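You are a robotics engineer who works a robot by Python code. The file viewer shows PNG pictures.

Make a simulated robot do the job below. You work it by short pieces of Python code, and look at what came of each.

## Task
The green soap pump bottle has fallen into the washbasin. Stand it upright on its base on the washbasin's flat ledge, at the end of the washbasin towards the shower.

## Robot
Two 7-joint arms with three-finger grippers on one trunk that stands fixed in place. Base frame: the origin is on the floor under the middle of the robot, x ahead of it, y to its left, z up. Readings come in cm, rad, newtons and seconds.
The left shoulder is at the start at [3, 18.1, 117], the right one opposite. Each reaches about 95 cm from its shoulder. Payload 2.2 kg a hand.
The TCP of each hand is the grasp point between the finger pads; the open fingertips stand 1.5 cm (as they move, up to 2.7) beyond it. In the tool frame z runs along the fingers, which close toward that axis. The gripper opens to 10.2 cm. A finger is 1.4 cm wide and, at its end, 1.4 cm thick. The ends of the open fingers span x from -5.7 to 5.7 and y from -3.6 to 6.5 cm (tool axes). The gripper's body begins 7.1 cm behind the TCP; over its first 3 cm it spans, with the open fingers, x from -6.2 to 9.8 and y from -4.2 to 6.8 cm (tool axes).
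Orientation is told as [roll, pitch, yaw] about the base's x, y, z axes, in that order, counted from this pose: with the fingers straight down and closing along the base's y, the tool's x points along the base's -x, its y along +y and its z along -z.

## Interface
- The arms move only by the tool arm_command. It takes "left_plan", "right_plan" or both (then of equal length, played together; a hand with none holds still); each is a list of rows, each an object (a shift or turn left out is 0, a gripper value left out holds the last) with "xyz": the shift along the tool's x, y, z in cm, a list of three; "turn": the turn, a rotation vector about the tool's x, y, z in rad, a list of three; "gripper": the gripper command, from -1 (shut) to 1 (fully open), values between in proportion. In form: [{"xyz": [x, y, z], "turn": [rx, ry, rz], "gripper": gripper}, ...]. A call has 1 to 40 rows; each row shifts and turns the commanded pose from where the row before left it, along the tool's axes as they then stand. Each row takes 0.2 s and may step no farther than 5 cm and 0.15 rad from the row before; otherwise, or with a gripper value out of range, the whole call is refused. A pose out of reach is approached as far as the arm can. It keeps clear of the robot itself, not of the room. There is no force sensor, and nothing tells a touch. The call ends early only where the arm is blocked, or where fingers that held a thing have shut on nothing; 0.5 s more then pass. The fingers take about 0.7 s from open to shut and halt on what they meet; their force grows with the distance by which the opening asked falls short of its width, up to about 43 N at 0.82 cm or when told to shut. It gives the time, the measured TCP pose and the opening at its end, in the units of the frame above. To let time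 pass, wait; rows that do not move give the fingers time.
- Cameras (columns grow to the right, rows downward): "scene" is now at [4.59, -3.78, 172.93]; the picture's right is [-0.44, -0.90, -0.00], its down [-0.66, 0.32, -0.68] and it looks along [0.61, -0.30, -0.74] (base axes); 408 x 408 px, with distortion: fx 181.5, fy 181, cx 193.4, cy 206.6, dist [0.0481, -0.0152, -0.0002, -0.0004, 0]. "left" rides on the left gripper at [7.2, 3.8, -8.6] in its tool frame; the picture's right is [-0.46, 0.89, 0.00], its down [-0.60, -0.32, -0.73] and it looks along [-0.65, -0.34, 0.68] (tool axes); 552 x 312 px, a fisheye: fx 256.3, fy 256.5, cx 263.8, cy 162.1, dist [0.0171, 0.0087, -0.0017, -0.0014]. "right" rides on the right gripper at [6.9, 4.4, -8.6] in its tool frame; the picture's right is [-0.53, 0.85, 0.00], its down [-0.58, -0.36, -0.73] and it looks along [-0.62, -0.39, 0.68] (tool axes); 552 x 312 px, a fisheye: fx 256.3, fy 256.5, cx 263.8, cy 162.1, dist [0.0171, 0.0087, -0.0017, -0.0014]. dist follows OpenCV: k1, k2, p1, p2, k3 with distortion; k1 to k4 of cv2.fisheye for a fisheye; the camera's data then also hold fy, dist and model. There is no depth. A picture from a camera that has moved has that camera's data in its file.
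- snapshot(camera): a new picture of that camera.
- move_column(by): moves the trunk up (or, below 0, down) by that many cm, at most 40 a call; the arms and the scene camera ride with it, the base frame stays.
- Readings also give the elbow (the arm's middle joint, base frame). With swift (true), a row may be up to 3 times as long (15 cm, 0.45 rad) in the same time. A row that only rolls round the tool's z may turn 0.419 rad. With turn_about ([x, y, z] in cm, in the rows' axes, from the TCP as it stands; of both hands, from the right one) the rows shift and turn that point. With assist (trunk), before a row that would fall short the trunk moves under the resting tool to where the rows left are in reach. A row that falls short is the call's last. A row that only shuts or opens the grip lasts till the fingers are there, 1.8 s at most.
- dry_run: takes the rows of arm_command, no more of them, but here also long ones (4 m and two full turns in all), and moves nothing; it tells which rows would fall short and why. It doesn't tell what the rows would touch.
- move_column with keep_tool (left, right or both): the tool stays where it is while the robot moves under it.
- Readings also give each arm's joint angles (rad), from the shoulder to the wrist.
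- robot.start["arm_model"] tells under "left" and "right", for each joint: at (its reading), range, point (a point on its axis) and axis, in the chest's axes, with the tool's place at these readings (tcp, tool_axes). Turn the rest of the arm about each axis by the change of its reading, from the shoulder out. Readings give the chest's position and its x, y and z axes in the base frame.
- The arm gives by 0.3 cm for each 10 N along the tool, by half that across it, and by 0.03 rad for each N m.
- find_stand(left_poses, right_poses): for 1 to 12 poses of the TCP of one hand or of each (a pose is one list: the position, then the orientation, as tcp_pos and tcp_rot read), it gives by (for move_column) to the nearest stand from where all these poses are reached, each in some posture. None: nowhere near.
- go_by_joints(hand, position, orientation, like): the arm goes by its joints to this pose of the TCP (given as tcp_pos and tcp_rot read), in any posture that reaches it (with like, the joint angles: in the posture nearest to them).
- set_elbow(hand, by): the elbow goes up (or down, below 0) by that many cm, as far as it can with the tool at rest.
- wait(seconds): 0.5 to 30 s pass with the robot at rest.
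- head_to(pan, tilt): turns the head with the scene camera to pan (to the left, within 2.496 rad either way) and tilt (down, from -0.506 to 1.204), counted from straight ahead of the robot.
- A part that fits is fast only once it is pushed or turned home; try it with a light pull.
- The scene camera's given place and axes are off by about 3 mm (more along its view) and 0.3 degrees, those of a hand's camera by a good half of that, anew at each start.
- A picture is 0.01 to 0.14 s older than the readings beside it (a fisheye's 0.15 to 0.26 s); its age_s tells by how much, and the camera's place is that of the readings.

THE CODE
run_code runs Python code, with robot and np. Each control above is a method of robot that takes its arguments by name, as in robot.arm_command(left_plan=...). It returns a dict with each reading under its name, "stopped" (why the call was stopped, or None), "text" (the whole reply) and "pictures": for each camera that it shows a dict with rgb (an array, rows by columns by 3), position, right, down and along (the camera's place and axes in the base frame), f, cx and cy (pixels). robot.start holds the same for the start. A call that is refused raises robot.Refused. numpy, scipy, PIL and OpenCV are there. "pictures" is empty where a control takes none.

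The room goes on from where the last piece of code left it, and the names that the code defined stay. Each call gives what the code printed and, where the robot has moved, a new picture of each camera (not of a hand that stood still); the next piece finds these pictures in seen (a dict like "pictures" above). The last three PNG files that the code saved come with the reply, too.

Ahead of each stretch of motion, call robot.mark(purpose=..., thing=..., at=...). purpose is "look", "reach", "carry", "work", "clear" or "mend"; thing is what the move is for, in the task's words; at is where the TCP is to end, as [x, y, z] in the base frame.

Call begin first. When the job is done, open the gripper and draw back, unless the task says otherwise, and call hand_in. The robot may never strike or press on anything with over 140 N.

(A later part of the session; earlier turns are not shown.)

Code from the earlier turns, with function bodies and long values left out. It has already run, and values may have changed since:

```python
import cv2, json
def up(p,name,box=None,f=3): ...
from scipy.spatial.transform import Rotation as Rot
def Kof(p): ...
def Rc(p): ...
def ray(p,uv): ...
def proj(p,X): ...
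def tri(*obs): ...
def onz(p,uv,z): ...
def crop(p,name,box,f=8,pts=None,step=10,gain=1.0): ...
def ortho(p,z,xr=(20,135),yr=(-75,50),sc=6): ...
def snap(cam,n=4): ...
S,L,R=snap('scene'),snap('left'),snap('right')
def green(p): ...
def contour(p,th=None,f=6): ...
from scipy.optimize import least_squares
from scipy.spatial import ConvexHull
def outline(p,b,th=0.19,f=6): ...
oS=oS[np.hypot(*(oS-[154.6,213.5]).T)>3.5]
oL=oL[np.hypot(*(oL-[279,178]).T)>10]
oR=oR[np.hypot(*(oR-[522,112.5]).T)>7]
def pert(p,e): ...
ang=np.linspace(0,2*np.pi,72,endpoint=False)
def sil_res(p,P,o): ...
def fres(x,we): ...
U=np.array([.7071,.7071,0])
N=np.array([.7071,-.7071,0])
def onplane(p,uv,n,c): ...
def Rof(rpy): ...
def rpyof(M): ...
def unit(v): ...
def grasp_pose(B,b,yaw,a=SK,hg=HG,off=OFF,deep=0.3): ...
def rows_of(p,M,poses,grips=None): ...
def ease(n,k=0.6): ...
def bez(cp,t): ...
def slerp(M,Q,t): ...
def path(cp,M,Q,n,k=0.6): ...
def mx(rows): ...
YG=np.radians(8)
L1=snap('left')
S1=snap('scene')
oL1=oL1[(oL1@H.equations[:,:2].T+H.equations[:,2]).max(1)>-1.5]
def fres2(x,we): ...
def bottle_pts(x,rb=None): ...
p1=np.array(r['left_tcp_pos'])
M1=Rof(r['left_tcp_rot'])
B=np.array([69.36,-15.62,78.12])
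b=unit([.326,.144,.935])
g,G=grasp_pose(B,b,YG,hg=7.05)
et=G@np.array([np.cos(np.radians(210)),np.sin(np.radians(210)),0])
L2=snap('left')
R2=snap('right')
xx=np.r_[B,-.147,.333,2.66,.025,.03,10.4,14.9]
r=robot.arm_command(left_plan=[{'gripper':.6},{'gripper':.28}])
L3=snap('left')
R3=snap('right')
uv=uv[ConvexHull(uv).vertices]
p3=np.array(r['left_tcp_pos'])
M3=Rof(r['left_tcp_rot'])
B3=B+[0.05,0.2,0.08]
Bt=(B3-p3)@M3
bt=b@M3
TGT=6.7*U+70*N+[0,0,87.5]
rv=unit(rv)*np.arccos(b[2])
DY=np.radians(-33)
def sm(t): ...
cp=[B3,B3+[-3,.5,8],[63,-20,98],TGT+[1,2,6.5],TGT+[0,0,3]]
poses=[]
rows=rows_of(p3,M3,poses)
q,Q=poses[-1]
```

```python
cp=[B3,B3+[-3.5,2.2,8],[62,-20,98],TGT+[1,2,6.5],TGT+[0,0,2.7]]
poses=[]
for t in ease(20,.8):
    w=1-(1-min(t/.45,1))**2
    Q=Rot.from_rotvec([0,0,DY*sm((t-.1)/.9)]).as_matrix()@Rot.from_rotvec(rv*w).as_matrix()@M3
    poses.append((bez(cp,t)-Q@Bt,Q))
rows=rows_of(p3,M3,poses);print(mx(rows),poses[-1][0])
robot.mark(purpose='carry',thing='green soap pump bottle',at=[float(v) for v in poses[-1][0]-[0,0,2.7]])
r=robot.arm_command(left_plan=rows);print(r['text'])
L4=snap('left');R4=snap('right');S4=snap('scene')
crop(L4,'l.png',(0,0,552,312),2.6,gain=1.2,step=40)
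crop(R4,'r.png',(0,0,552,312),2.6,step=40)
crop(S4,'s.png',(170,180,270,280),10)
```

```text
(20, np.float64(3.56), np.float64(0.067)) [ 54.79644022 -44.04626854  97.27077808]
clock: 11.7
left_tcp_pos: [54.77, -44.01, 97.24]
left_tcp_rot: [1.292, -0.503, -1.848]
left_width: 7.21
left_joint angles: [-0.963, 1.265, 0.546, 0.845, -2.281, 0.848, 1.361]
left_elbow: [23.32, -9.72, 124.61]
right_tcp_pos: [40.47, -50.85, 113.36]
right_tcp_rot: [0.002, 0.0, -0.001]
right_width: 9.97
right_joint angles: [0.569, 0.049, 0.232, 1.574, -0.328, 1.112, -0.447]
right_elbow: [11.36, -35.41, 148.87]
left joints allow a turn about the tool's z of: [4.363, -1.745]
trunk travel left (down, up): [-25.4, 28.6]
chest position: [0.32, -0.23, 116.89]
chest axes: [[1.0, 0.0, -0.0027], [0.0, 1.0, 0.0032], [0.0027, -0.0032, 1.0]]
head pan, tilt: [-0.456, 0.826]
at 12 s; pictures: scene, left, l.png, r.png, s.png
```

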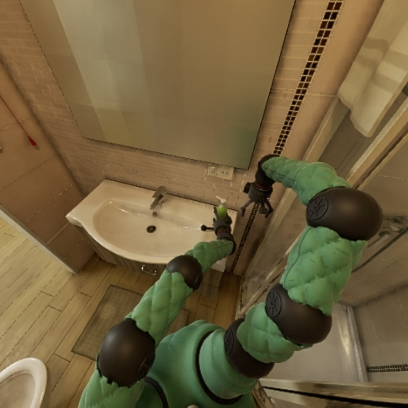

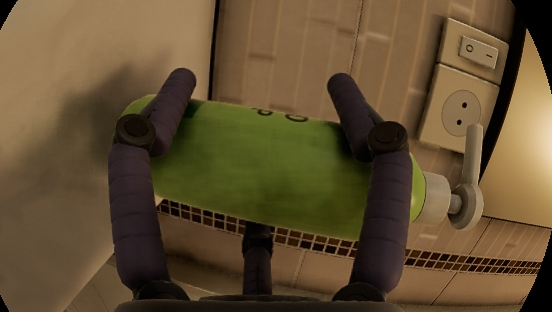

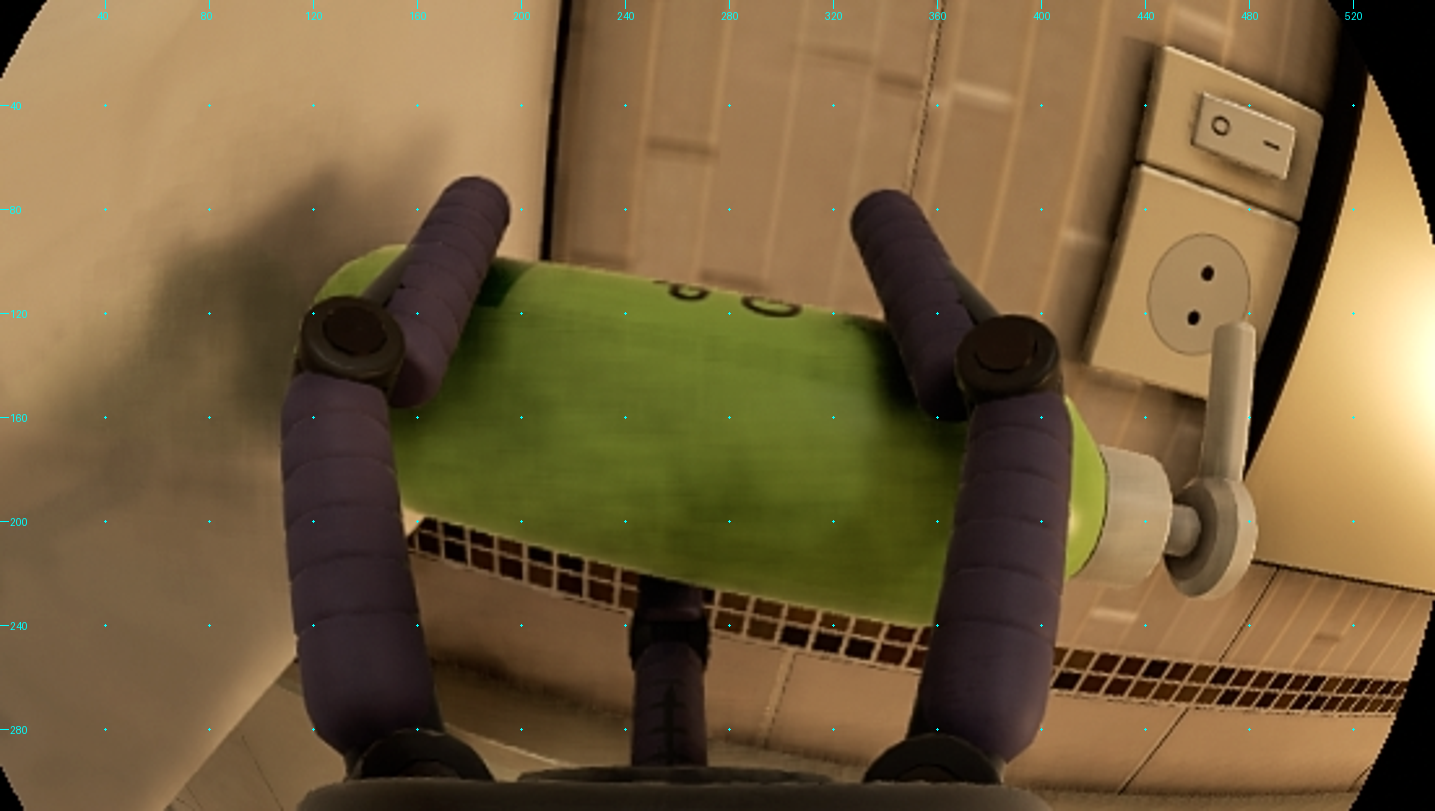

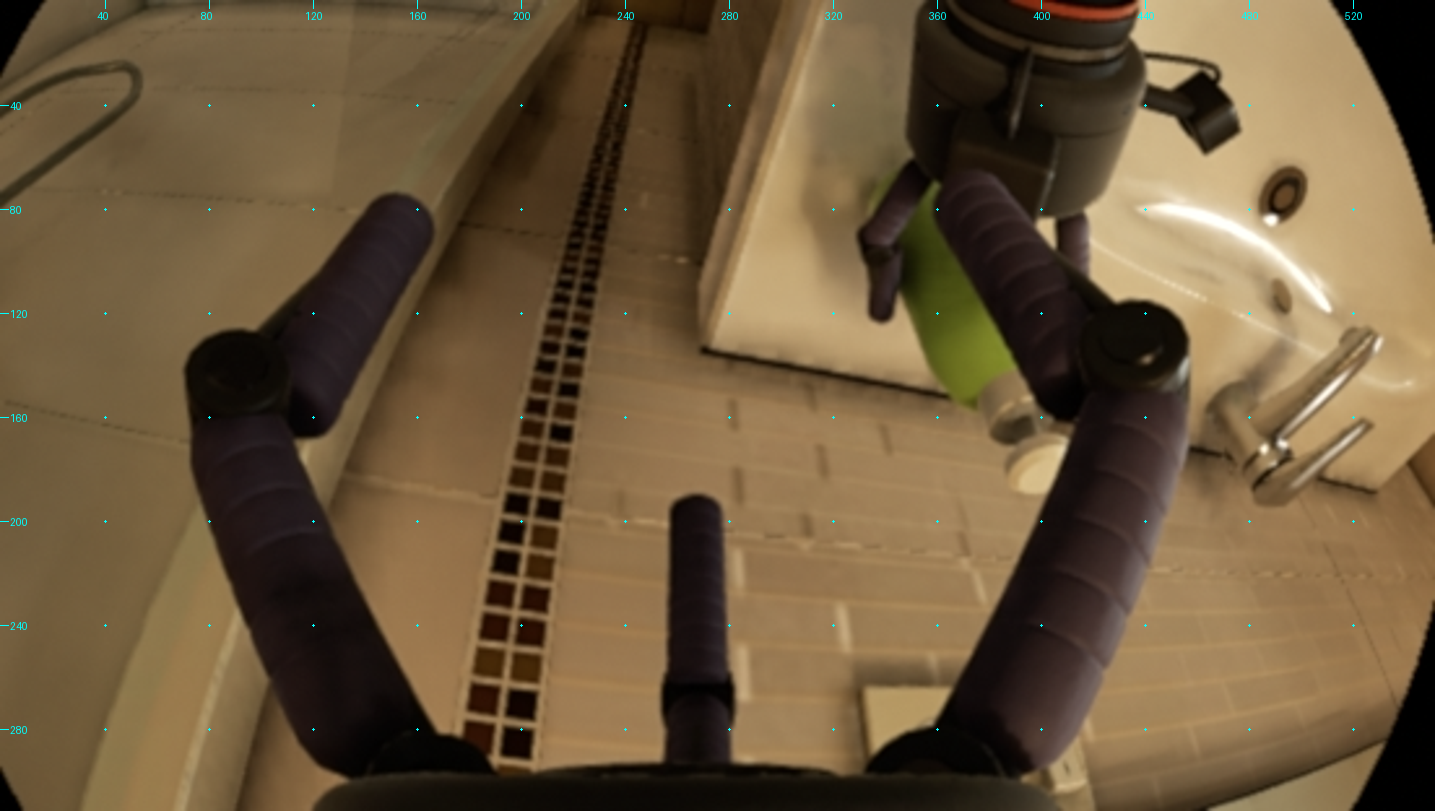

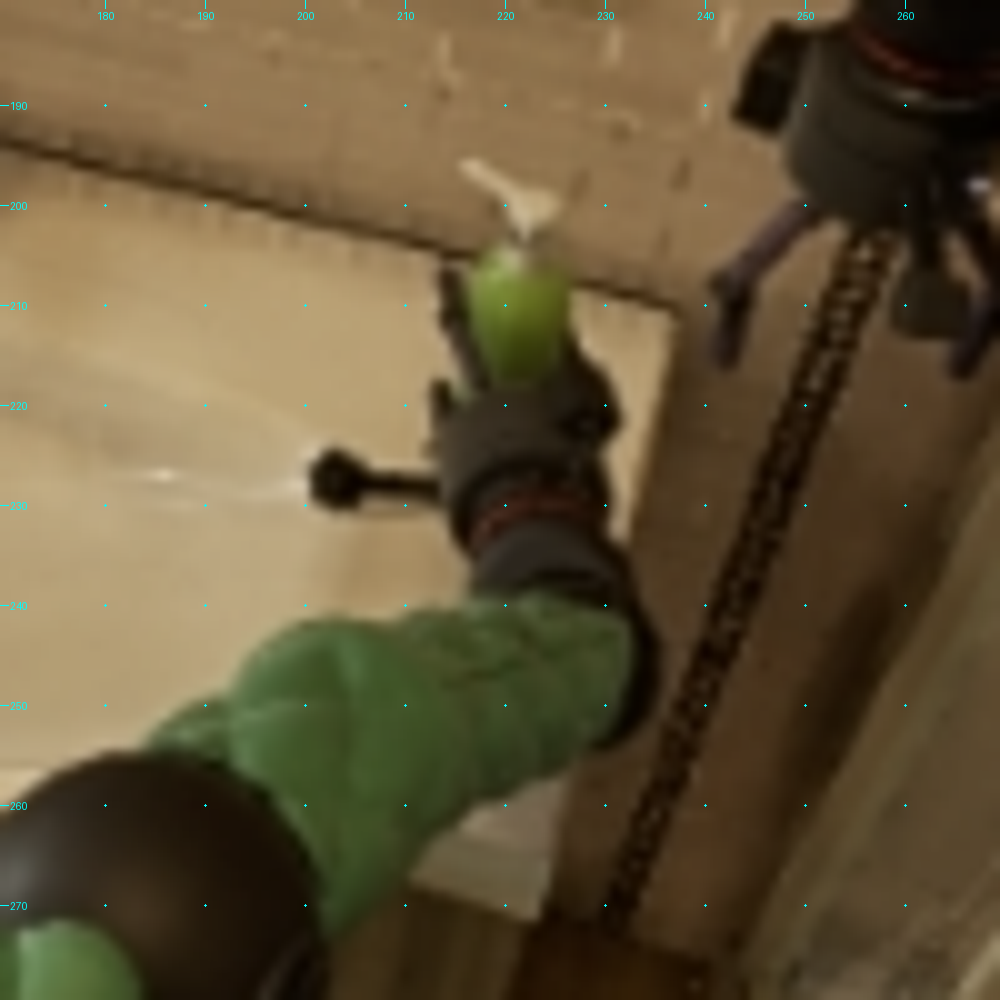

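```python
from scipy.ndimage import map_coordinates
def edge_pts(p,X,inward,half=9,mode='dark'):
    out=[];gr=p['rgb'].astype(float).mean(2)
    uv=proj(p,X);ui=proj(p,X+inward*0.5);tg=np.gradient(uv,axis=0)
    for a,c,t in zip(uv,ui,tg):
        if not(3<a[0]<gr.shape[1]-3 and 3<a[1]<gr.shape[0]-3): continue
        n=unit([-t[1],t[0]]); n=-n if n@(c-a)>0 else n
        ss=np.arange(-half,half,.1);P=a+ss[:,None]*n
        v=map_coordinates(gr,[P[:,1],P[:,0]],order=1)
        if v[:10].mean()<70 or v[-10:].mean()<45: continue
        rgb=p['rgb'][int(a[1]),int(a[0])].astype(int)
        if rgb[1]>rgb[0]: continue
        d=np.convolve(np.gradient(v),np.ones(9)/9,'same');i=d.argmin()
        if d[i]<-0.9: out.append(P[i])
    return np.array(out)
Xb=np.array([u*U+85.3*N+[0,0,87.5] for u in np.arange(1,92,1.5)])
EB={}
for k,p in dict(L=L,L1=L1,L2=L2,L4=L4,R=R,S=S1).items():
    e=edge_pts(p,Xb,-N,half=5 if k=='S' else 12 if k=='L4' else 8);EB[k]=(p,e)
    for z in (87,87.5,88):
        W=np.array([onz(p,a,z) for a in e]);uu,nn=W@U,W@N
        f=least_squares(lambda c:nn-c[0]-c[1]*(uu-30),[85,0],loss='cauchy',f_scale=.15)
        print(k,len(e),z,f.x.round(3),'u',uu.min().round(),uu.max().round(), 'med',np.median(uu).round(),np.median(nn).round(2))
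for nm,p,pts in (('L4',L4,[(114,253),(64,310)]),('L',L,[(42,45),(63,137)]),('R',R,[(273.5,131),(316,2),(270,130),(311,2)])):
    for z in (87,87.5,88): print(nm,z,[(round(onz(p,a,z)@U,2),round(onz(p,a,z)@N,1)) for a in pts])
crop(L4,'l.png',(40,0,240,312),4,gain=1.4,step=20,pts=EB['L4'][1])
crop(R4,'r.png',(310,50,430,200),7,step=10)
```

```text
L 43 87 [85.768 -0.009] u 11.0 85.0 med 54.0 85.62
L 43 87.5 [84.945 -0.009] u 12.0 84.0 med 53.0 84.81
L 43 88 [84.122 -0.009] u 12.0 84.0 med 53.0 83.99
L1 29 87 [90.453 -0.026] u 12.0 81.0 med 46.0 89.6
L1 29 87.5 [87.177 -0.026] u 13.0 78.0 med 45.0 86.37
L1 29 88 [83.905 -0.026] u 15.0 75.0 med 44.0 83.15
L2 21 87 [89.039  0.402] u 16.0 122.0 med 95.0 120.62
L2 21 87.5 [97.365 -0.048] u 25.0 93.0 med 76.0 95.4
L2 21 88 [73.521 -0.112] u 33.0 64.0 med 56.0 70.18
L4 8 87 [86.452  0.006] u 5.0 16.0 med 11.0 86.32
L4 8 87.5 [85.306  0.006] u 6.0 16.0 med 11.0 85.18
L4 8 88 [84.164  0.006] u 6.0 16.0 med 11.0 84.03
R 44 87 [85.614 -0.002] u 1.0 92.0 med 55.0 85.6
R 44 87.5 [85.199 -0.002] u 1.0 91.0 med 54.0 85.19
R 44 88 [84.785 -0.002] u 1.0 89.0 med 53.0 84.77
S 57 87 [85.949  0.003] u 1.0 92.0 med 43.0 85.96
S 57 87.5 [85.487  0.003] u 1.0 91.0 med 43.0 85.5
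S 57 88 [85.02   0.003] u 1.0 91.0 med 43.0 85.03
L4 87 [(np.float64(-2.52), np.float64(68.5)), (np.float64(-2.55), np.float64(62.5))]
L4 87.5 [(np.float64(-1.91), np.float64(68.1)), (np.float64(-1.93), np.float64(62.4))]
L4 88 [(np.float64(-1.29), np.float64(67.7)), (np.float64(-1.31), np.float64(62.2))]
L 87 [(np.float64(-2.69), np.float64(48.3)), (np.float64(-2.83), np.float64(69.7))]
L 87.5 [(np.float64(-2.21), np.float64(48.0)), (np.float64(-2.35), np.float64(69.1))]
L 88 [(np.float64(-1.73), np.float64(47.7)), (np.float64(-1.87), np.float64(68.5))]
R 87 [(np.float64(-1.1), np.float64(85.0)), (np.float64(-1.07), np.float64(61.8)), (np.float64(-1.77), np.float64(84.9)), (np.float64(-1.71), np.float64(62.0))]
R 87.5 [(np.float64(-1.22), np.float64(84.6)), (np.float64(-1.19), np.float64(61.7)), (np.float64(-1.87), np.float64(84.5)), (np.float64(-1.82), np.float64(61.9))]
R 88 [(np.float64(-1.34), np.float64(84.2)), (np.float64(-1.3), np.float64(61.6)), (np.float64(-1.98), np.float64(84.1)), (np.float64(-1.93), np.float64(61.8))]
at 12 s; pictures: l.png, r.png
```

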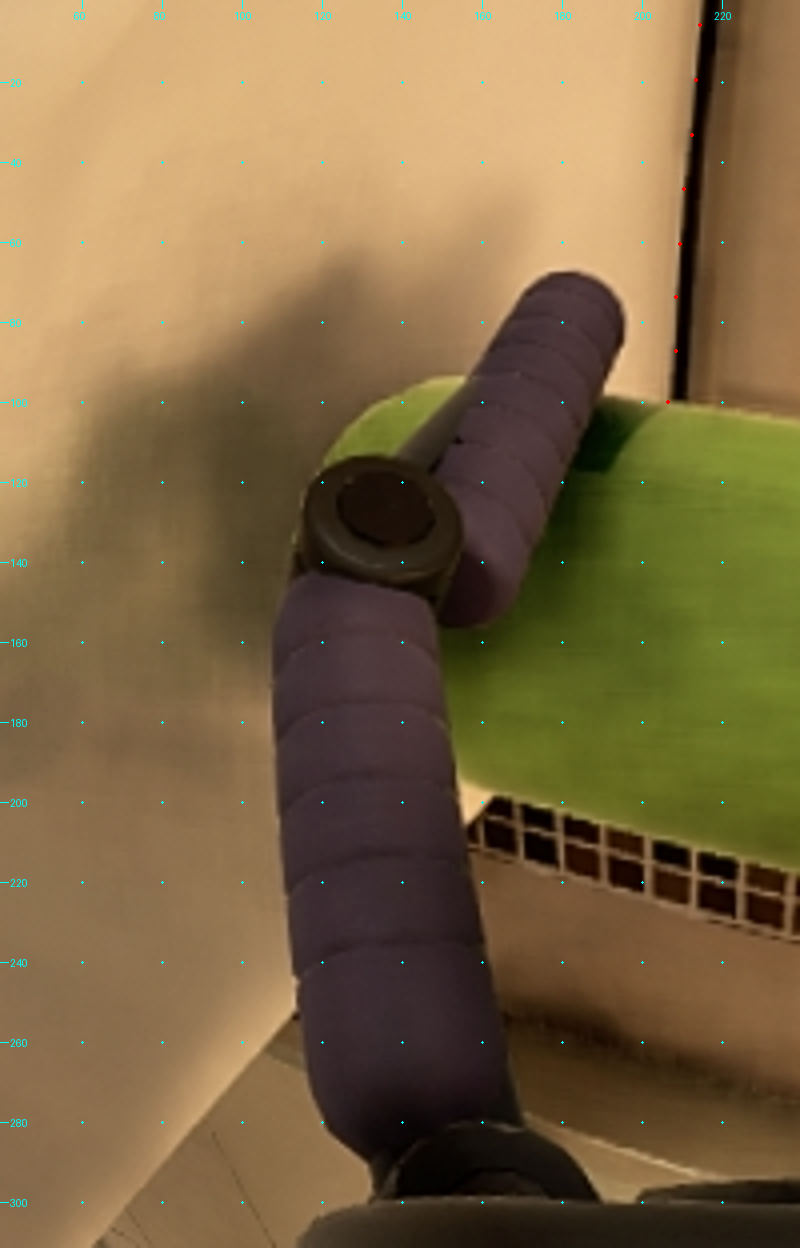

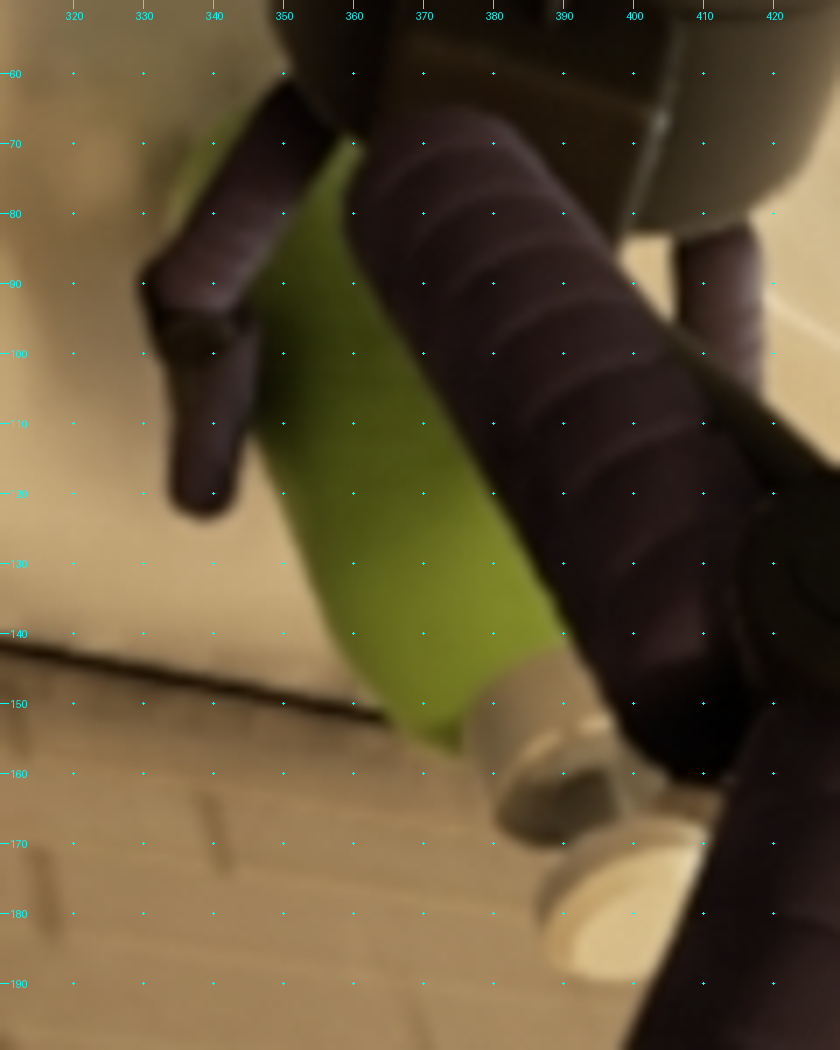

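```python
def outline2(p,b,th=.18,dk=130,f=4,step=2):
    g=green(p)[b[1]:b[3],b[0]:b[2]]; gi=cv2.resize(g,None,fx=f,fy=f,interpolation=cv2.INTER_CUBIC)
    cs,_=cv2.findContours((gi>th).astype(np.uint8),cv2.RETR_EXTERNAL,cv2.CHAIN_APPROX_NONE)
    c=np.vstack([k[:,0,:] for k in cs if cv2.contourArea(k)>30*f*f]).astype(float)
    o=((c+.5)/f-.5+[b[0],b[1]])[::f*step]
    H=ConvexHull(o);o=o[(o@H.equations[:,:2].T+H.equations[:,2]).max(1)>-1.5]
    a=p['rgb'].astype(float)
    dark=cv2.dilate(((a.sum(2)<dk)&(green(p)<0.02)&(a[...,2]>.65*a[...,0])).astype(np.uint8),np.ones((7,7)))
    return o[[not dark[int(round(v)),int(round(u))] for u,v in o]]
oL2=outline2(L2,(100,85,430,250),dk=190,step=3);oL4=outline2(L4,(100,85,435,250),dk=190,step=3)
oR4=np.array([(346,112),(350,121),(353.5,130),(357.5,140),(361,147),(367,154.3),(333.5,77),(336,71),(341,66.5)],float)
def bp(pose,sh):
    r,ec,es,h1,h2,r0,r1=sh
    Q=Rot.from_rotvec([pose[3],pose[4],0]).as_matrix()@Rot.from_rotvec([0,0,pose[5]]).as_matrix()
    prof=[(r0*(1-np.cos(t)),r-r1*(1-np.sin(t))) for t in np.linspace(0,1.57,5)]+[(h,r) for h in np.linspace(r0,h1,9)[1:]]+[(h1+(h2-h1)*np.sin(t),1.1+(r-1.1)*np.cos(t)) for t in np.linspace(.2,1.57,7)]
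    c=np.c_[np.cos(ang),np.sin(ang)]@np.array([[1+ec,es],[es,1-ec]])
    return np.vstack([np.c_[c*rr,np.full(len(ang),h)] for h,rr in prof])@Q.T+pose[:3],Q
V=[(S,oS,0),(L,oL,0),(R,oR,0),(L1,oL1,0),(L2,oL2,0),(L4,oL4,1),(R4,oR4,1),(S4,None,1)]
heads={0:(153,209),1:(284,194.5),2:(530,124),4:(463.5,208),5:(465,206),6:(401,178),7:(222.5,200.3)}
sg=np.concatenate([[.25]*3+[.004]*3 if v[0]['model']!='fisheye' else [.12]*3+[.0025]*3 for v in V])
def fr(x):
    PQ=[bp(np.r_[x[0:5],0],x[10:17]),bp(np.r_[x[5:10],DY],x[10:17])];e=x[18:];out=[e/sg,(x[15:17]-[.8,.7])/.3,x[11:13]/.05]
    for i,(p,o,k) in enumerate(V):
        q=pert(p,e[6*i:6*i+6])
        if o is not None: out.append(sil_res(q,PQ[k][0],o))
        if i in heads: out.append((proj(q,x[5*k:5*k+3]+PQ[k][1][:,2]*x[17])[0]-heads[i])/.8)
    return np.concatenate(out)
x0=np.r_[B,-.147,.333,TGT+[0,0,2.7],0,0,2.62,0,0,10.4,14.9,.8,.7,18.4,np.zeros(len(sg))]
f=least_squares(fr,x0,loss='soft_l1',x_scale=np.r_[1,1,1,.1,.1,1,1,1,.1,.1,1,.1,.1,1,1,1,1,1,sg],max_nfev=60);x=f.x
print(x[:5].round(3),x[5:10].round(3),x[10:18].round(3),f.cost,(x[18:]/sg).round(1))
P,_=bp(np.r_[x[5:10],DY],x[10:17])
uv=proj(pert(L4,x[48:54]),P);crop(L4,'l.png',(90,70,500,260),3.5,pts=uv[ConvexHull(uv).vertices],gain=1.5,step=40)
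```

```text
[ 69.602 -15.917  77.755  -0.156   0.315] [ 54.131 -44.812  89.981   0.01    0.011] [ 2.568 -0.003  0.038 11.726 14.987  1.107  0.361 18.748] 243.46443032966175 [-0.5 -0.  -0.2 -0.2  1.8 -0.   1.   0.5  0.1  0.1 -0.8  0.8 -0.5 -0.
 -0.1 -1.9 -0.1  0.8 -0.1 -1.9 -1.5  0.  -0.3 -0.3  0.1  0.5  5.4  3.1
  3.1 -0.5 -0.2 -0.2 -0.3 -0.4 -0.  -0.   0.3  0.4  0.4  0.7 -0.2  0.1
 -0.3 -0.3 -0.1 -0.2  0.4 -0.4]
at 12 s; pictures: l.png
```

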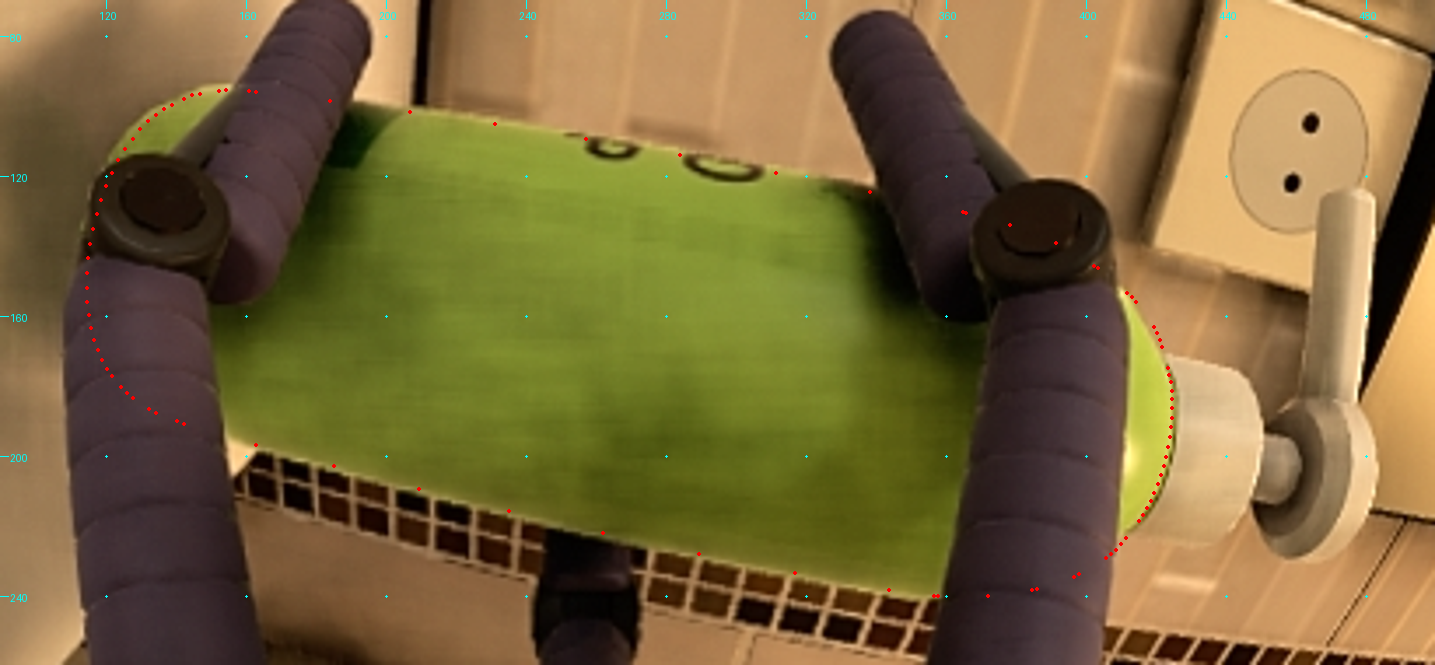

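```python
def fingerless(p,o,polys):
    m=np.zeros(p['rgb'].shape[:2],np.uint8)
    for pl in polys: cv2.fillPoly(m,[np.array(pl,np.int32)],1)
    return o[[not m[int(round(v)),int(round(u))] for u,v in o]]
oL2=fingerless(L2,outline2(L2,(100,85,430,250),th=.15,dk=0,step=3),[[(158,90),(160,100),(120,166),(100,166),(100,90)],[(382,130),(440,130),(440,260),(372,260),(376,230),(400,170)]])
oL4=fingerless(L4,outline2(L4,(100,85,435,250),th=.15,dk=0,step=3),[[(156,85),(196,85),(192,110),(156,170),(157,205),(100,205),(100,112),(140,110)],[(330,100),(414,100),(414,260),(354,260),(358,170)],[(419,170),(440,170),(440,230),(410,230)]])
V[4]=(L2,oL2,0);V[5]=(L4,oL4,1)
f=least_squares(fr,x0,loss='soft_l1',x_scale=np.r_[1,1,1,.1,.1,1,1,1,.1,.1,1,.1,.1,1,1,1,1,1,sg],max_nfev=60);x=f.x
print(x[:5].round(3),x[5:10].round(3),x[10:18].round(3),f.cost,(x[18:]/sg).round(1))
P,_=bp(np.r_[x[5:10],DY],x[10:17])
uv=proj(pert(L4,x[48:54]),P);crop(L4,'l.png',(90,70,500,260),3.5,pts=uv[ConvexHull(uv).vertices],gain=1.5,step=40)
```

```text
[ 69.584 -15.795  77.885  -0.153   0.326] [ 54.158 -44.878  89.891   0.002   0.011] [ 2.595  0.009  0.036 11.263 14.983  1.068  0.304 18.694] 96.63271860654791 [-0.4  0.  -0.2 -0.   1.8  0.   1.2  0.9  0.1  0.2 -0.7  1.  -0.5 -0.2
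 -0.  -0.6  0.2  0.3  0.2 -1.2 -1.3  0.   0.  -0.3 -0.3  0.3  1.5  0.6
  0.2 -0.2  0.1 -0.4 -0.  -0.3 -0.1 -0.   0.   0.5  0.1  0.6  0.1  0.2
 -0.3 -0.2 -0.1 -0.1  0.5 -0.4]
at 12 s; pictures: l.png
```

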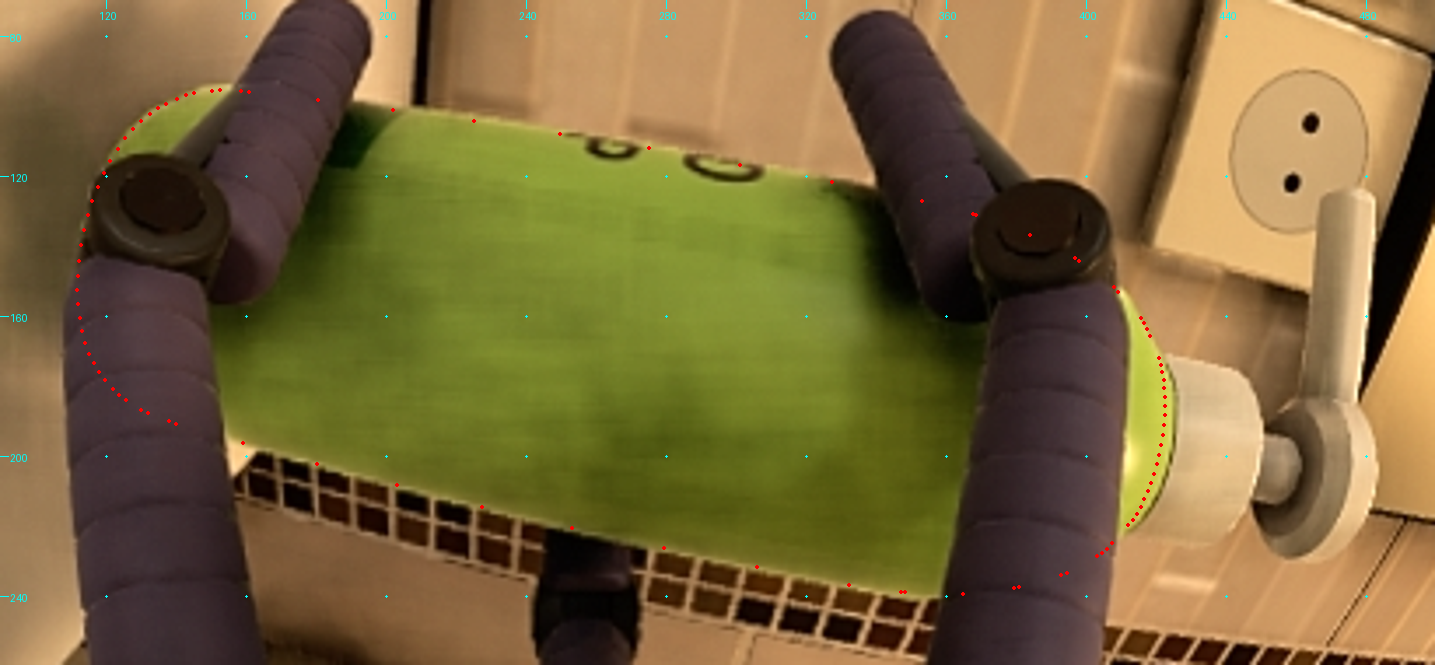

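```python
p4=np.array(r['left_tcp_pos']);M4=Rof(r['left_tcp_rot'])
Q=Rot.from_rotvec([-.003,-.010,0]).as_matrix()@M4
poses=[(p4-[0,0,d],slerp(M4,Q,min(1,d/2))) for d in (.6,1.4,2.0,2.35,2.55)]
robot.mark(purpose='carry',thing='green soap pump bottle',at=[float(v) for v in poses[-1][0]])
r=robot.arm_command(left_plan=rows_of(p4,M4,poses));print(r['text'])
L5=snap('left');R5=snap('right')
print(L5['position']-L4['position'],Rot.from_matrix(Rc(L5)@Rc(L4).T).as_rotvec())
crop(L5,'l.png',(0,0,552,312),2.6,gain=1.4,step=40)
crop(R5,'r.png',(280,30,430,200),6,step=10)
for bx in ((240,100,320,130),(440,120,490,235)):
    a,c=[p['rgb'][bx[1]:bx[3],bx[0]:bx[2]].mean(2) for p in (L4,L5)];print(cv2.phaseCorrelate(a,c))
```

```text
clock: 12.9
left_tcp_pos: [54.58, -44.06, 95.11]
left_tcp_rot: [1.302, -0.506, -1.85]
left_width: 7.21
left_joint angles: [-0.956, 1.321, 0.545, 0.805, -2.306, 0.86, 1.384]
left_elbow: [23.12, -10.14, 122.73]
right_tcp_pos: [40.42, -50.82, 113.54]
right_tcp_rot: [0.002, 0.0, -0.001]
right_width: 9.97
right_joint angles: [0.569, 0.051, 0.232, 1.574, -0.328, 1.112, -0.449]
right_elbow: [11.33, -35.45, 148.88]
left joints allow a turn about the tool's z of: [4.363, -1.92]
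trunk travel left (down, up): [-25.4, 28.6]
chest position: [0.27, -0.42, 116.9]
chest axes: [[1.0, 0.0, -0.002], [0.0, 1.0, 0.0026], [0.002, -0.0026, 1.0]]
head pan, tilt: [-0.456, 0.826]
[-0.1   0.09 -2.32] [-0.00568538 -0.00770871  0.00003785]
((-0.05148086044886213, -0.028567803303618078), 0.778749125543926)
((0.1745036142744354, -0.39724143065176065), 0.6151752843520208)
at 13 s; pictures: scene, left, l.png, r.png
```

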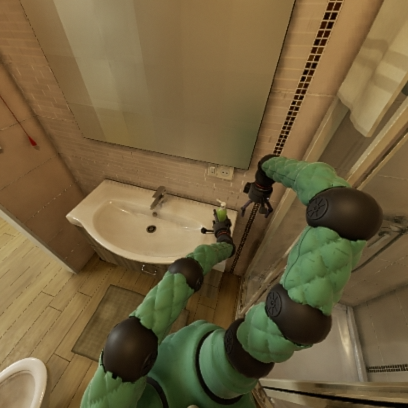

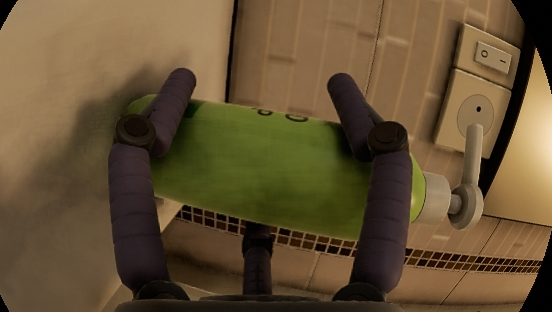

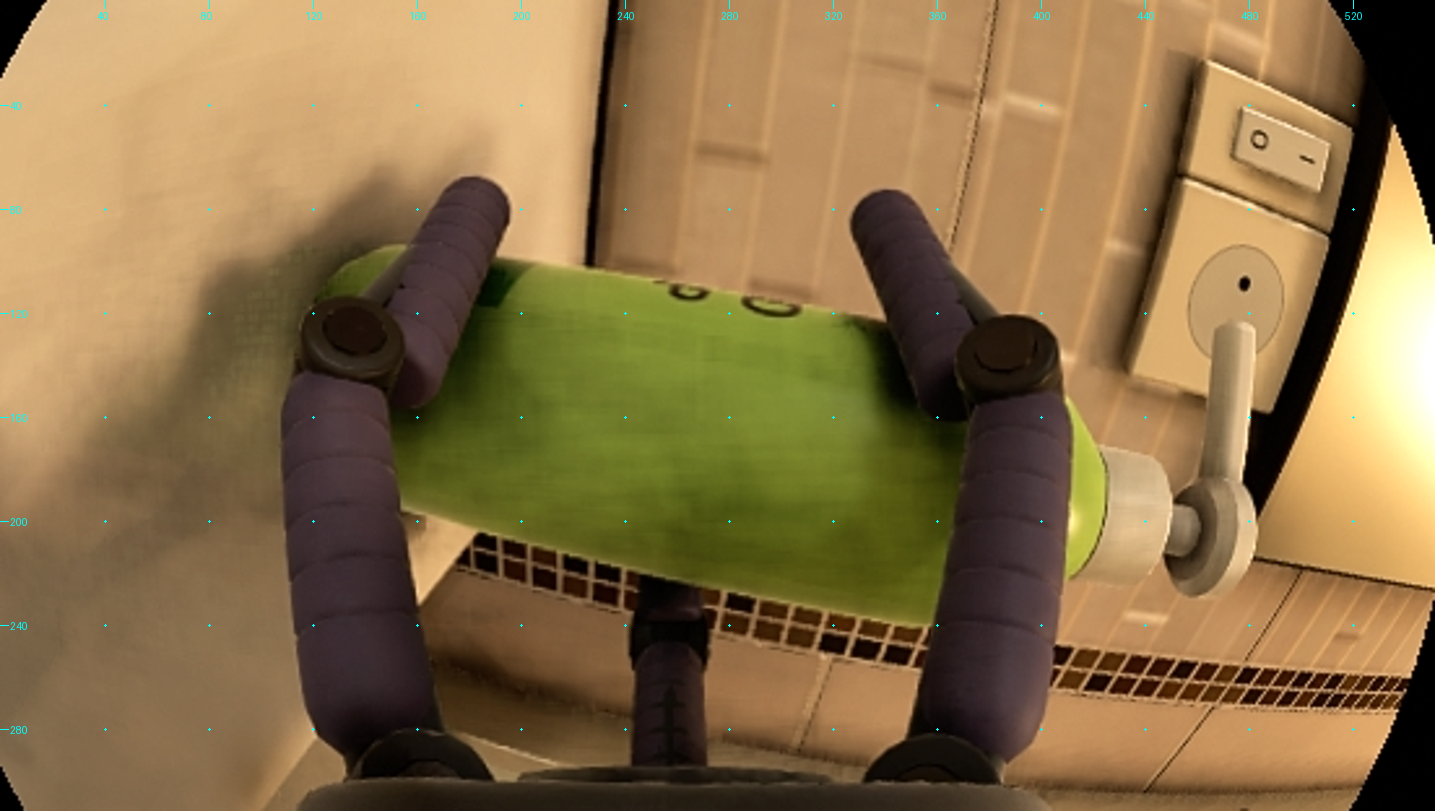

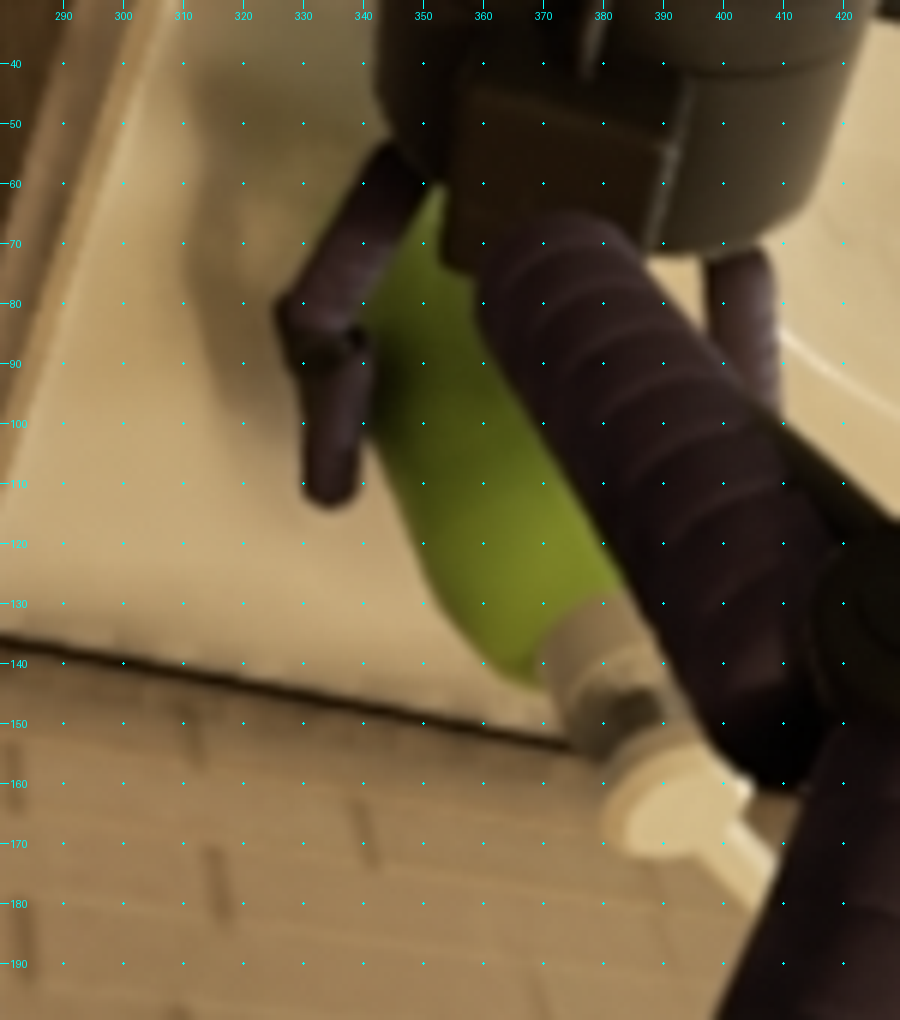

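```python
p5=np.array(r['left_tcp_pos']);M5=Rof(r['left_tcp_rot'])
END=p5-12*M5[:,2]+[0,1.5,3]
robot.mark(purpose='clear',thing='green soap pump bottle',at=[float(v) for v in END])
r=robot.arm_command(left_plan=[{'gripper':.55},{'gripper':.95}]);print(r['text'])
L6=snap('left');R6=snap('right')
crop(L6,'l.png',(0,0,552,312),2.6,gain=1.4,step=40)
crop(R6,'r.png',(280,30,430,200),6,step=10)
```

```text
clock: 14.1
left_tcp_pos: [54.8, -43.94, 94.66]
left_tcp_rot: [1.302, -0.506, -1.85]
left_width: 9.75
left_joint angles: [-0.955, 1.326, 0.546, 0.801, -2.313, 0.864, 1.389]
left_elbow: [22.99, -10.11, 122.57]
right_tcp_pos: [40.47, -50.87, 113.49]
right_tcp_rot: [0.002, 0.0, -0.001]
right_width: 9.97
right_joint angles: [0.569, 0.051, 0.232, 1.574, -0.328, 1.112, -0.449]
right_elbow: [11.33, -35.45, 148.88]
left joints allow a turn about the tool's z of: [4.363, -1.92]
trunk travel left (down, up): [-25.4, 28.6]
chest position: [0.22, -0.32, 116.92]
chest axes: [[1.0, 0.0, -0.0025], [0.0, 1.0, 0.0031], [0.0025, -0.0031, 1.0]]
head pan, tilt: [-0.456, 0.826]
at 14 s; pictures: scene, left, l.png, r.png
```

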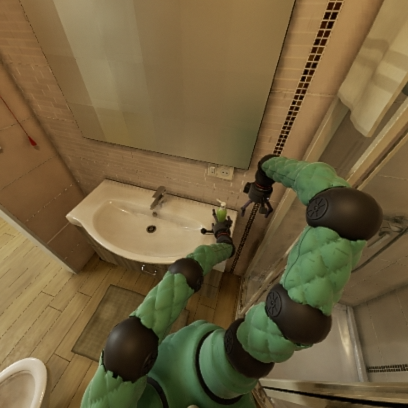

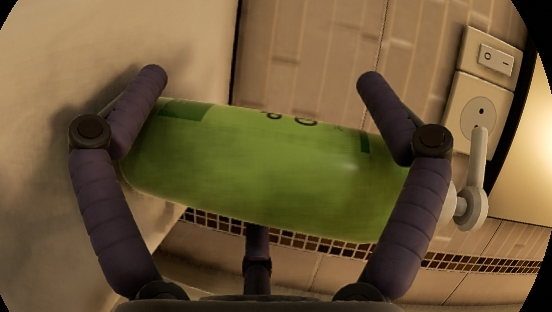

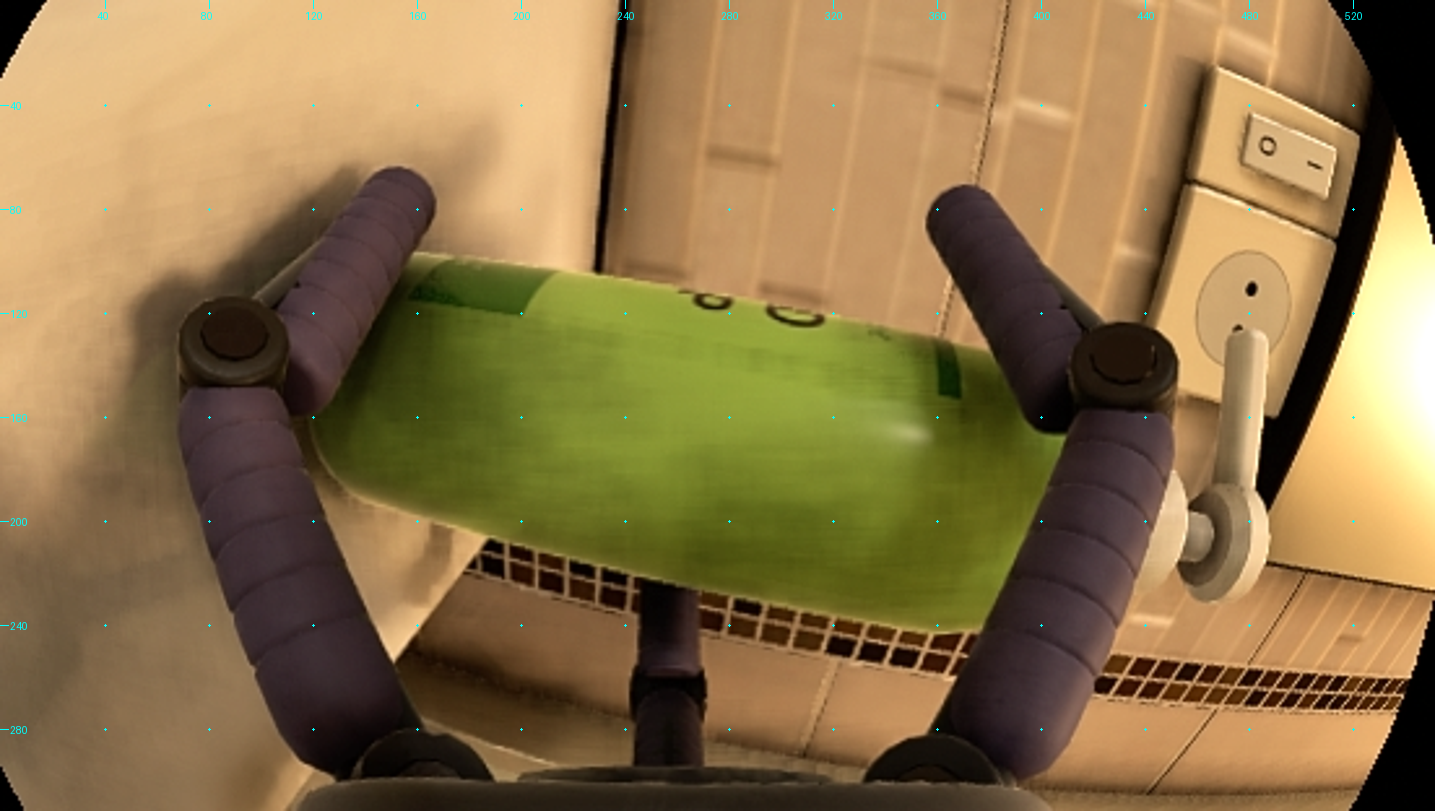

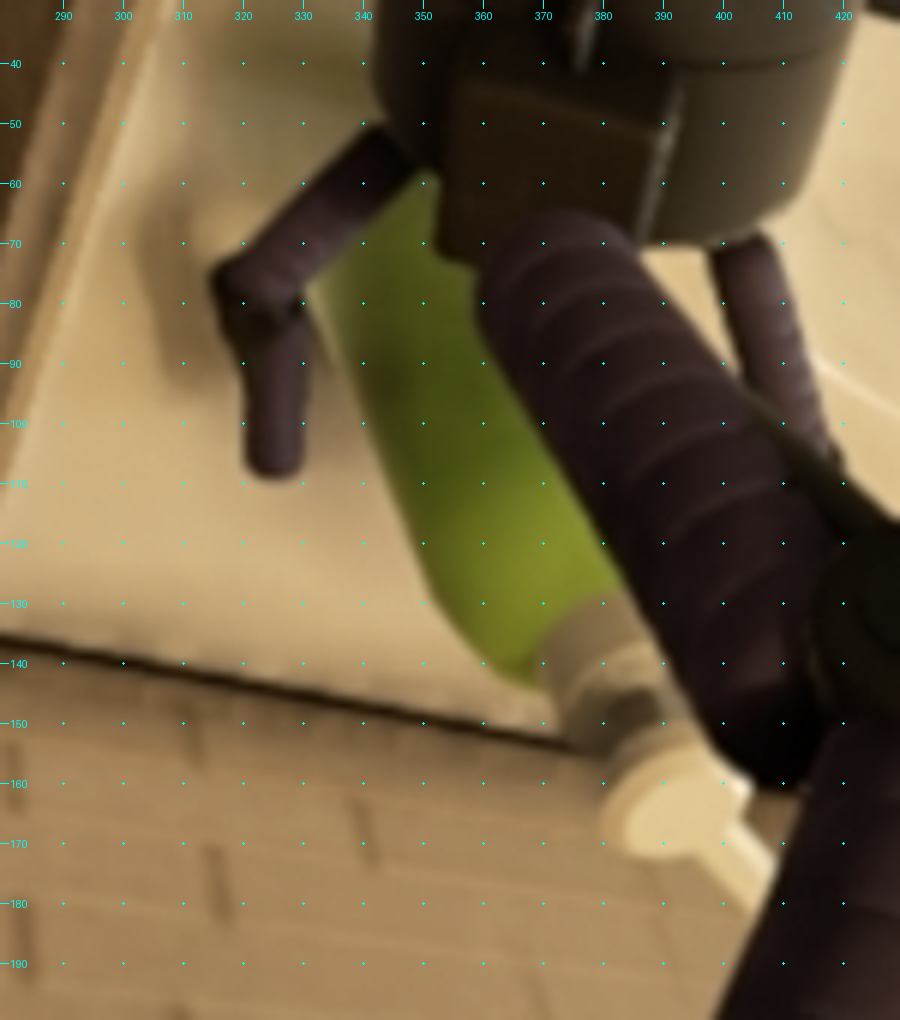

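```python
p6=np.array(r['left_tcp_pos']);M6=Rof(r['left_tcp_rot'])
et=M6@np.array([np.cos(np.radians(210)),np.sin(np.radians(210)),0]);z=M6[:,2]
END=p6-13*z-1.3*et+[0,0,2.5]
poses=path([p6,p6-4*z-.5*et+[0,0,.4],p6-9*z-.3*et+[0,0,1],END],M6,M6,8,k=.9)
rows=rows_of(p6,M6,poses);d=robot.dry_run(left_plan=rows)['text'];print(mx(rows),d)
if 'every row is in reach' in d:
    robot.mark(purpose='clear',thing='green soap pump bottle',at=[float(v) for v in END])
    r=robot.arm_command(left_plan=rows);print(r['text'])
    L7=snap('left');R7=snap('right');S7=snap('scene')
    crop(L7,'l.png',(0,0,552,312),2.2,gain=1.3,step=40)
    crop(R7,'r.png',(250,0,552,230),4,step=20)
    crop(S7,'s.png',(130,170,280,280),7)
```

```text
(8, np.float64(2.55), np.float64(0.0)) every row is in reach
clock: 16.2
left_tcp_pos: [43.62, -37.7, 100.24]
left_tcp_rot: [1.302, -0.506, -1.852]
left_width: 9.75
left_joint angles: [-1.103, 0.878, 0.808, 1.208, -2.265, 1.047, 1.55]
left_elbow: [17.91, -7.1, 132.74]
right_tcp_pos: [40.38, -50.88, 113.45]
right_tcp_rot: [0.002, 0.0, -0.001]
right_width: 9.97
right_joint angles: [0.569, 0.052, 0.232, 1.571, -0.328, 1.114, -0.449]
right_elbow: [11.33, -35.45, 148.88]
left joints allow a turn about the tool's z of: [4.538, -1.571]
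trunk travel left (down, up): [-25.4, 28.6]
chest position: [0.17, -0.29, 116.92]
chest axes: [[1.0, 0.0, -0.0022], [0.0, 1.0, 0.0028], [0.0022, -0.0028, 1.0]]
head pan, tilt: [-0.456, 0.826]
at 16 s; pictures: scene, left, l.png, r.png, s.png
```

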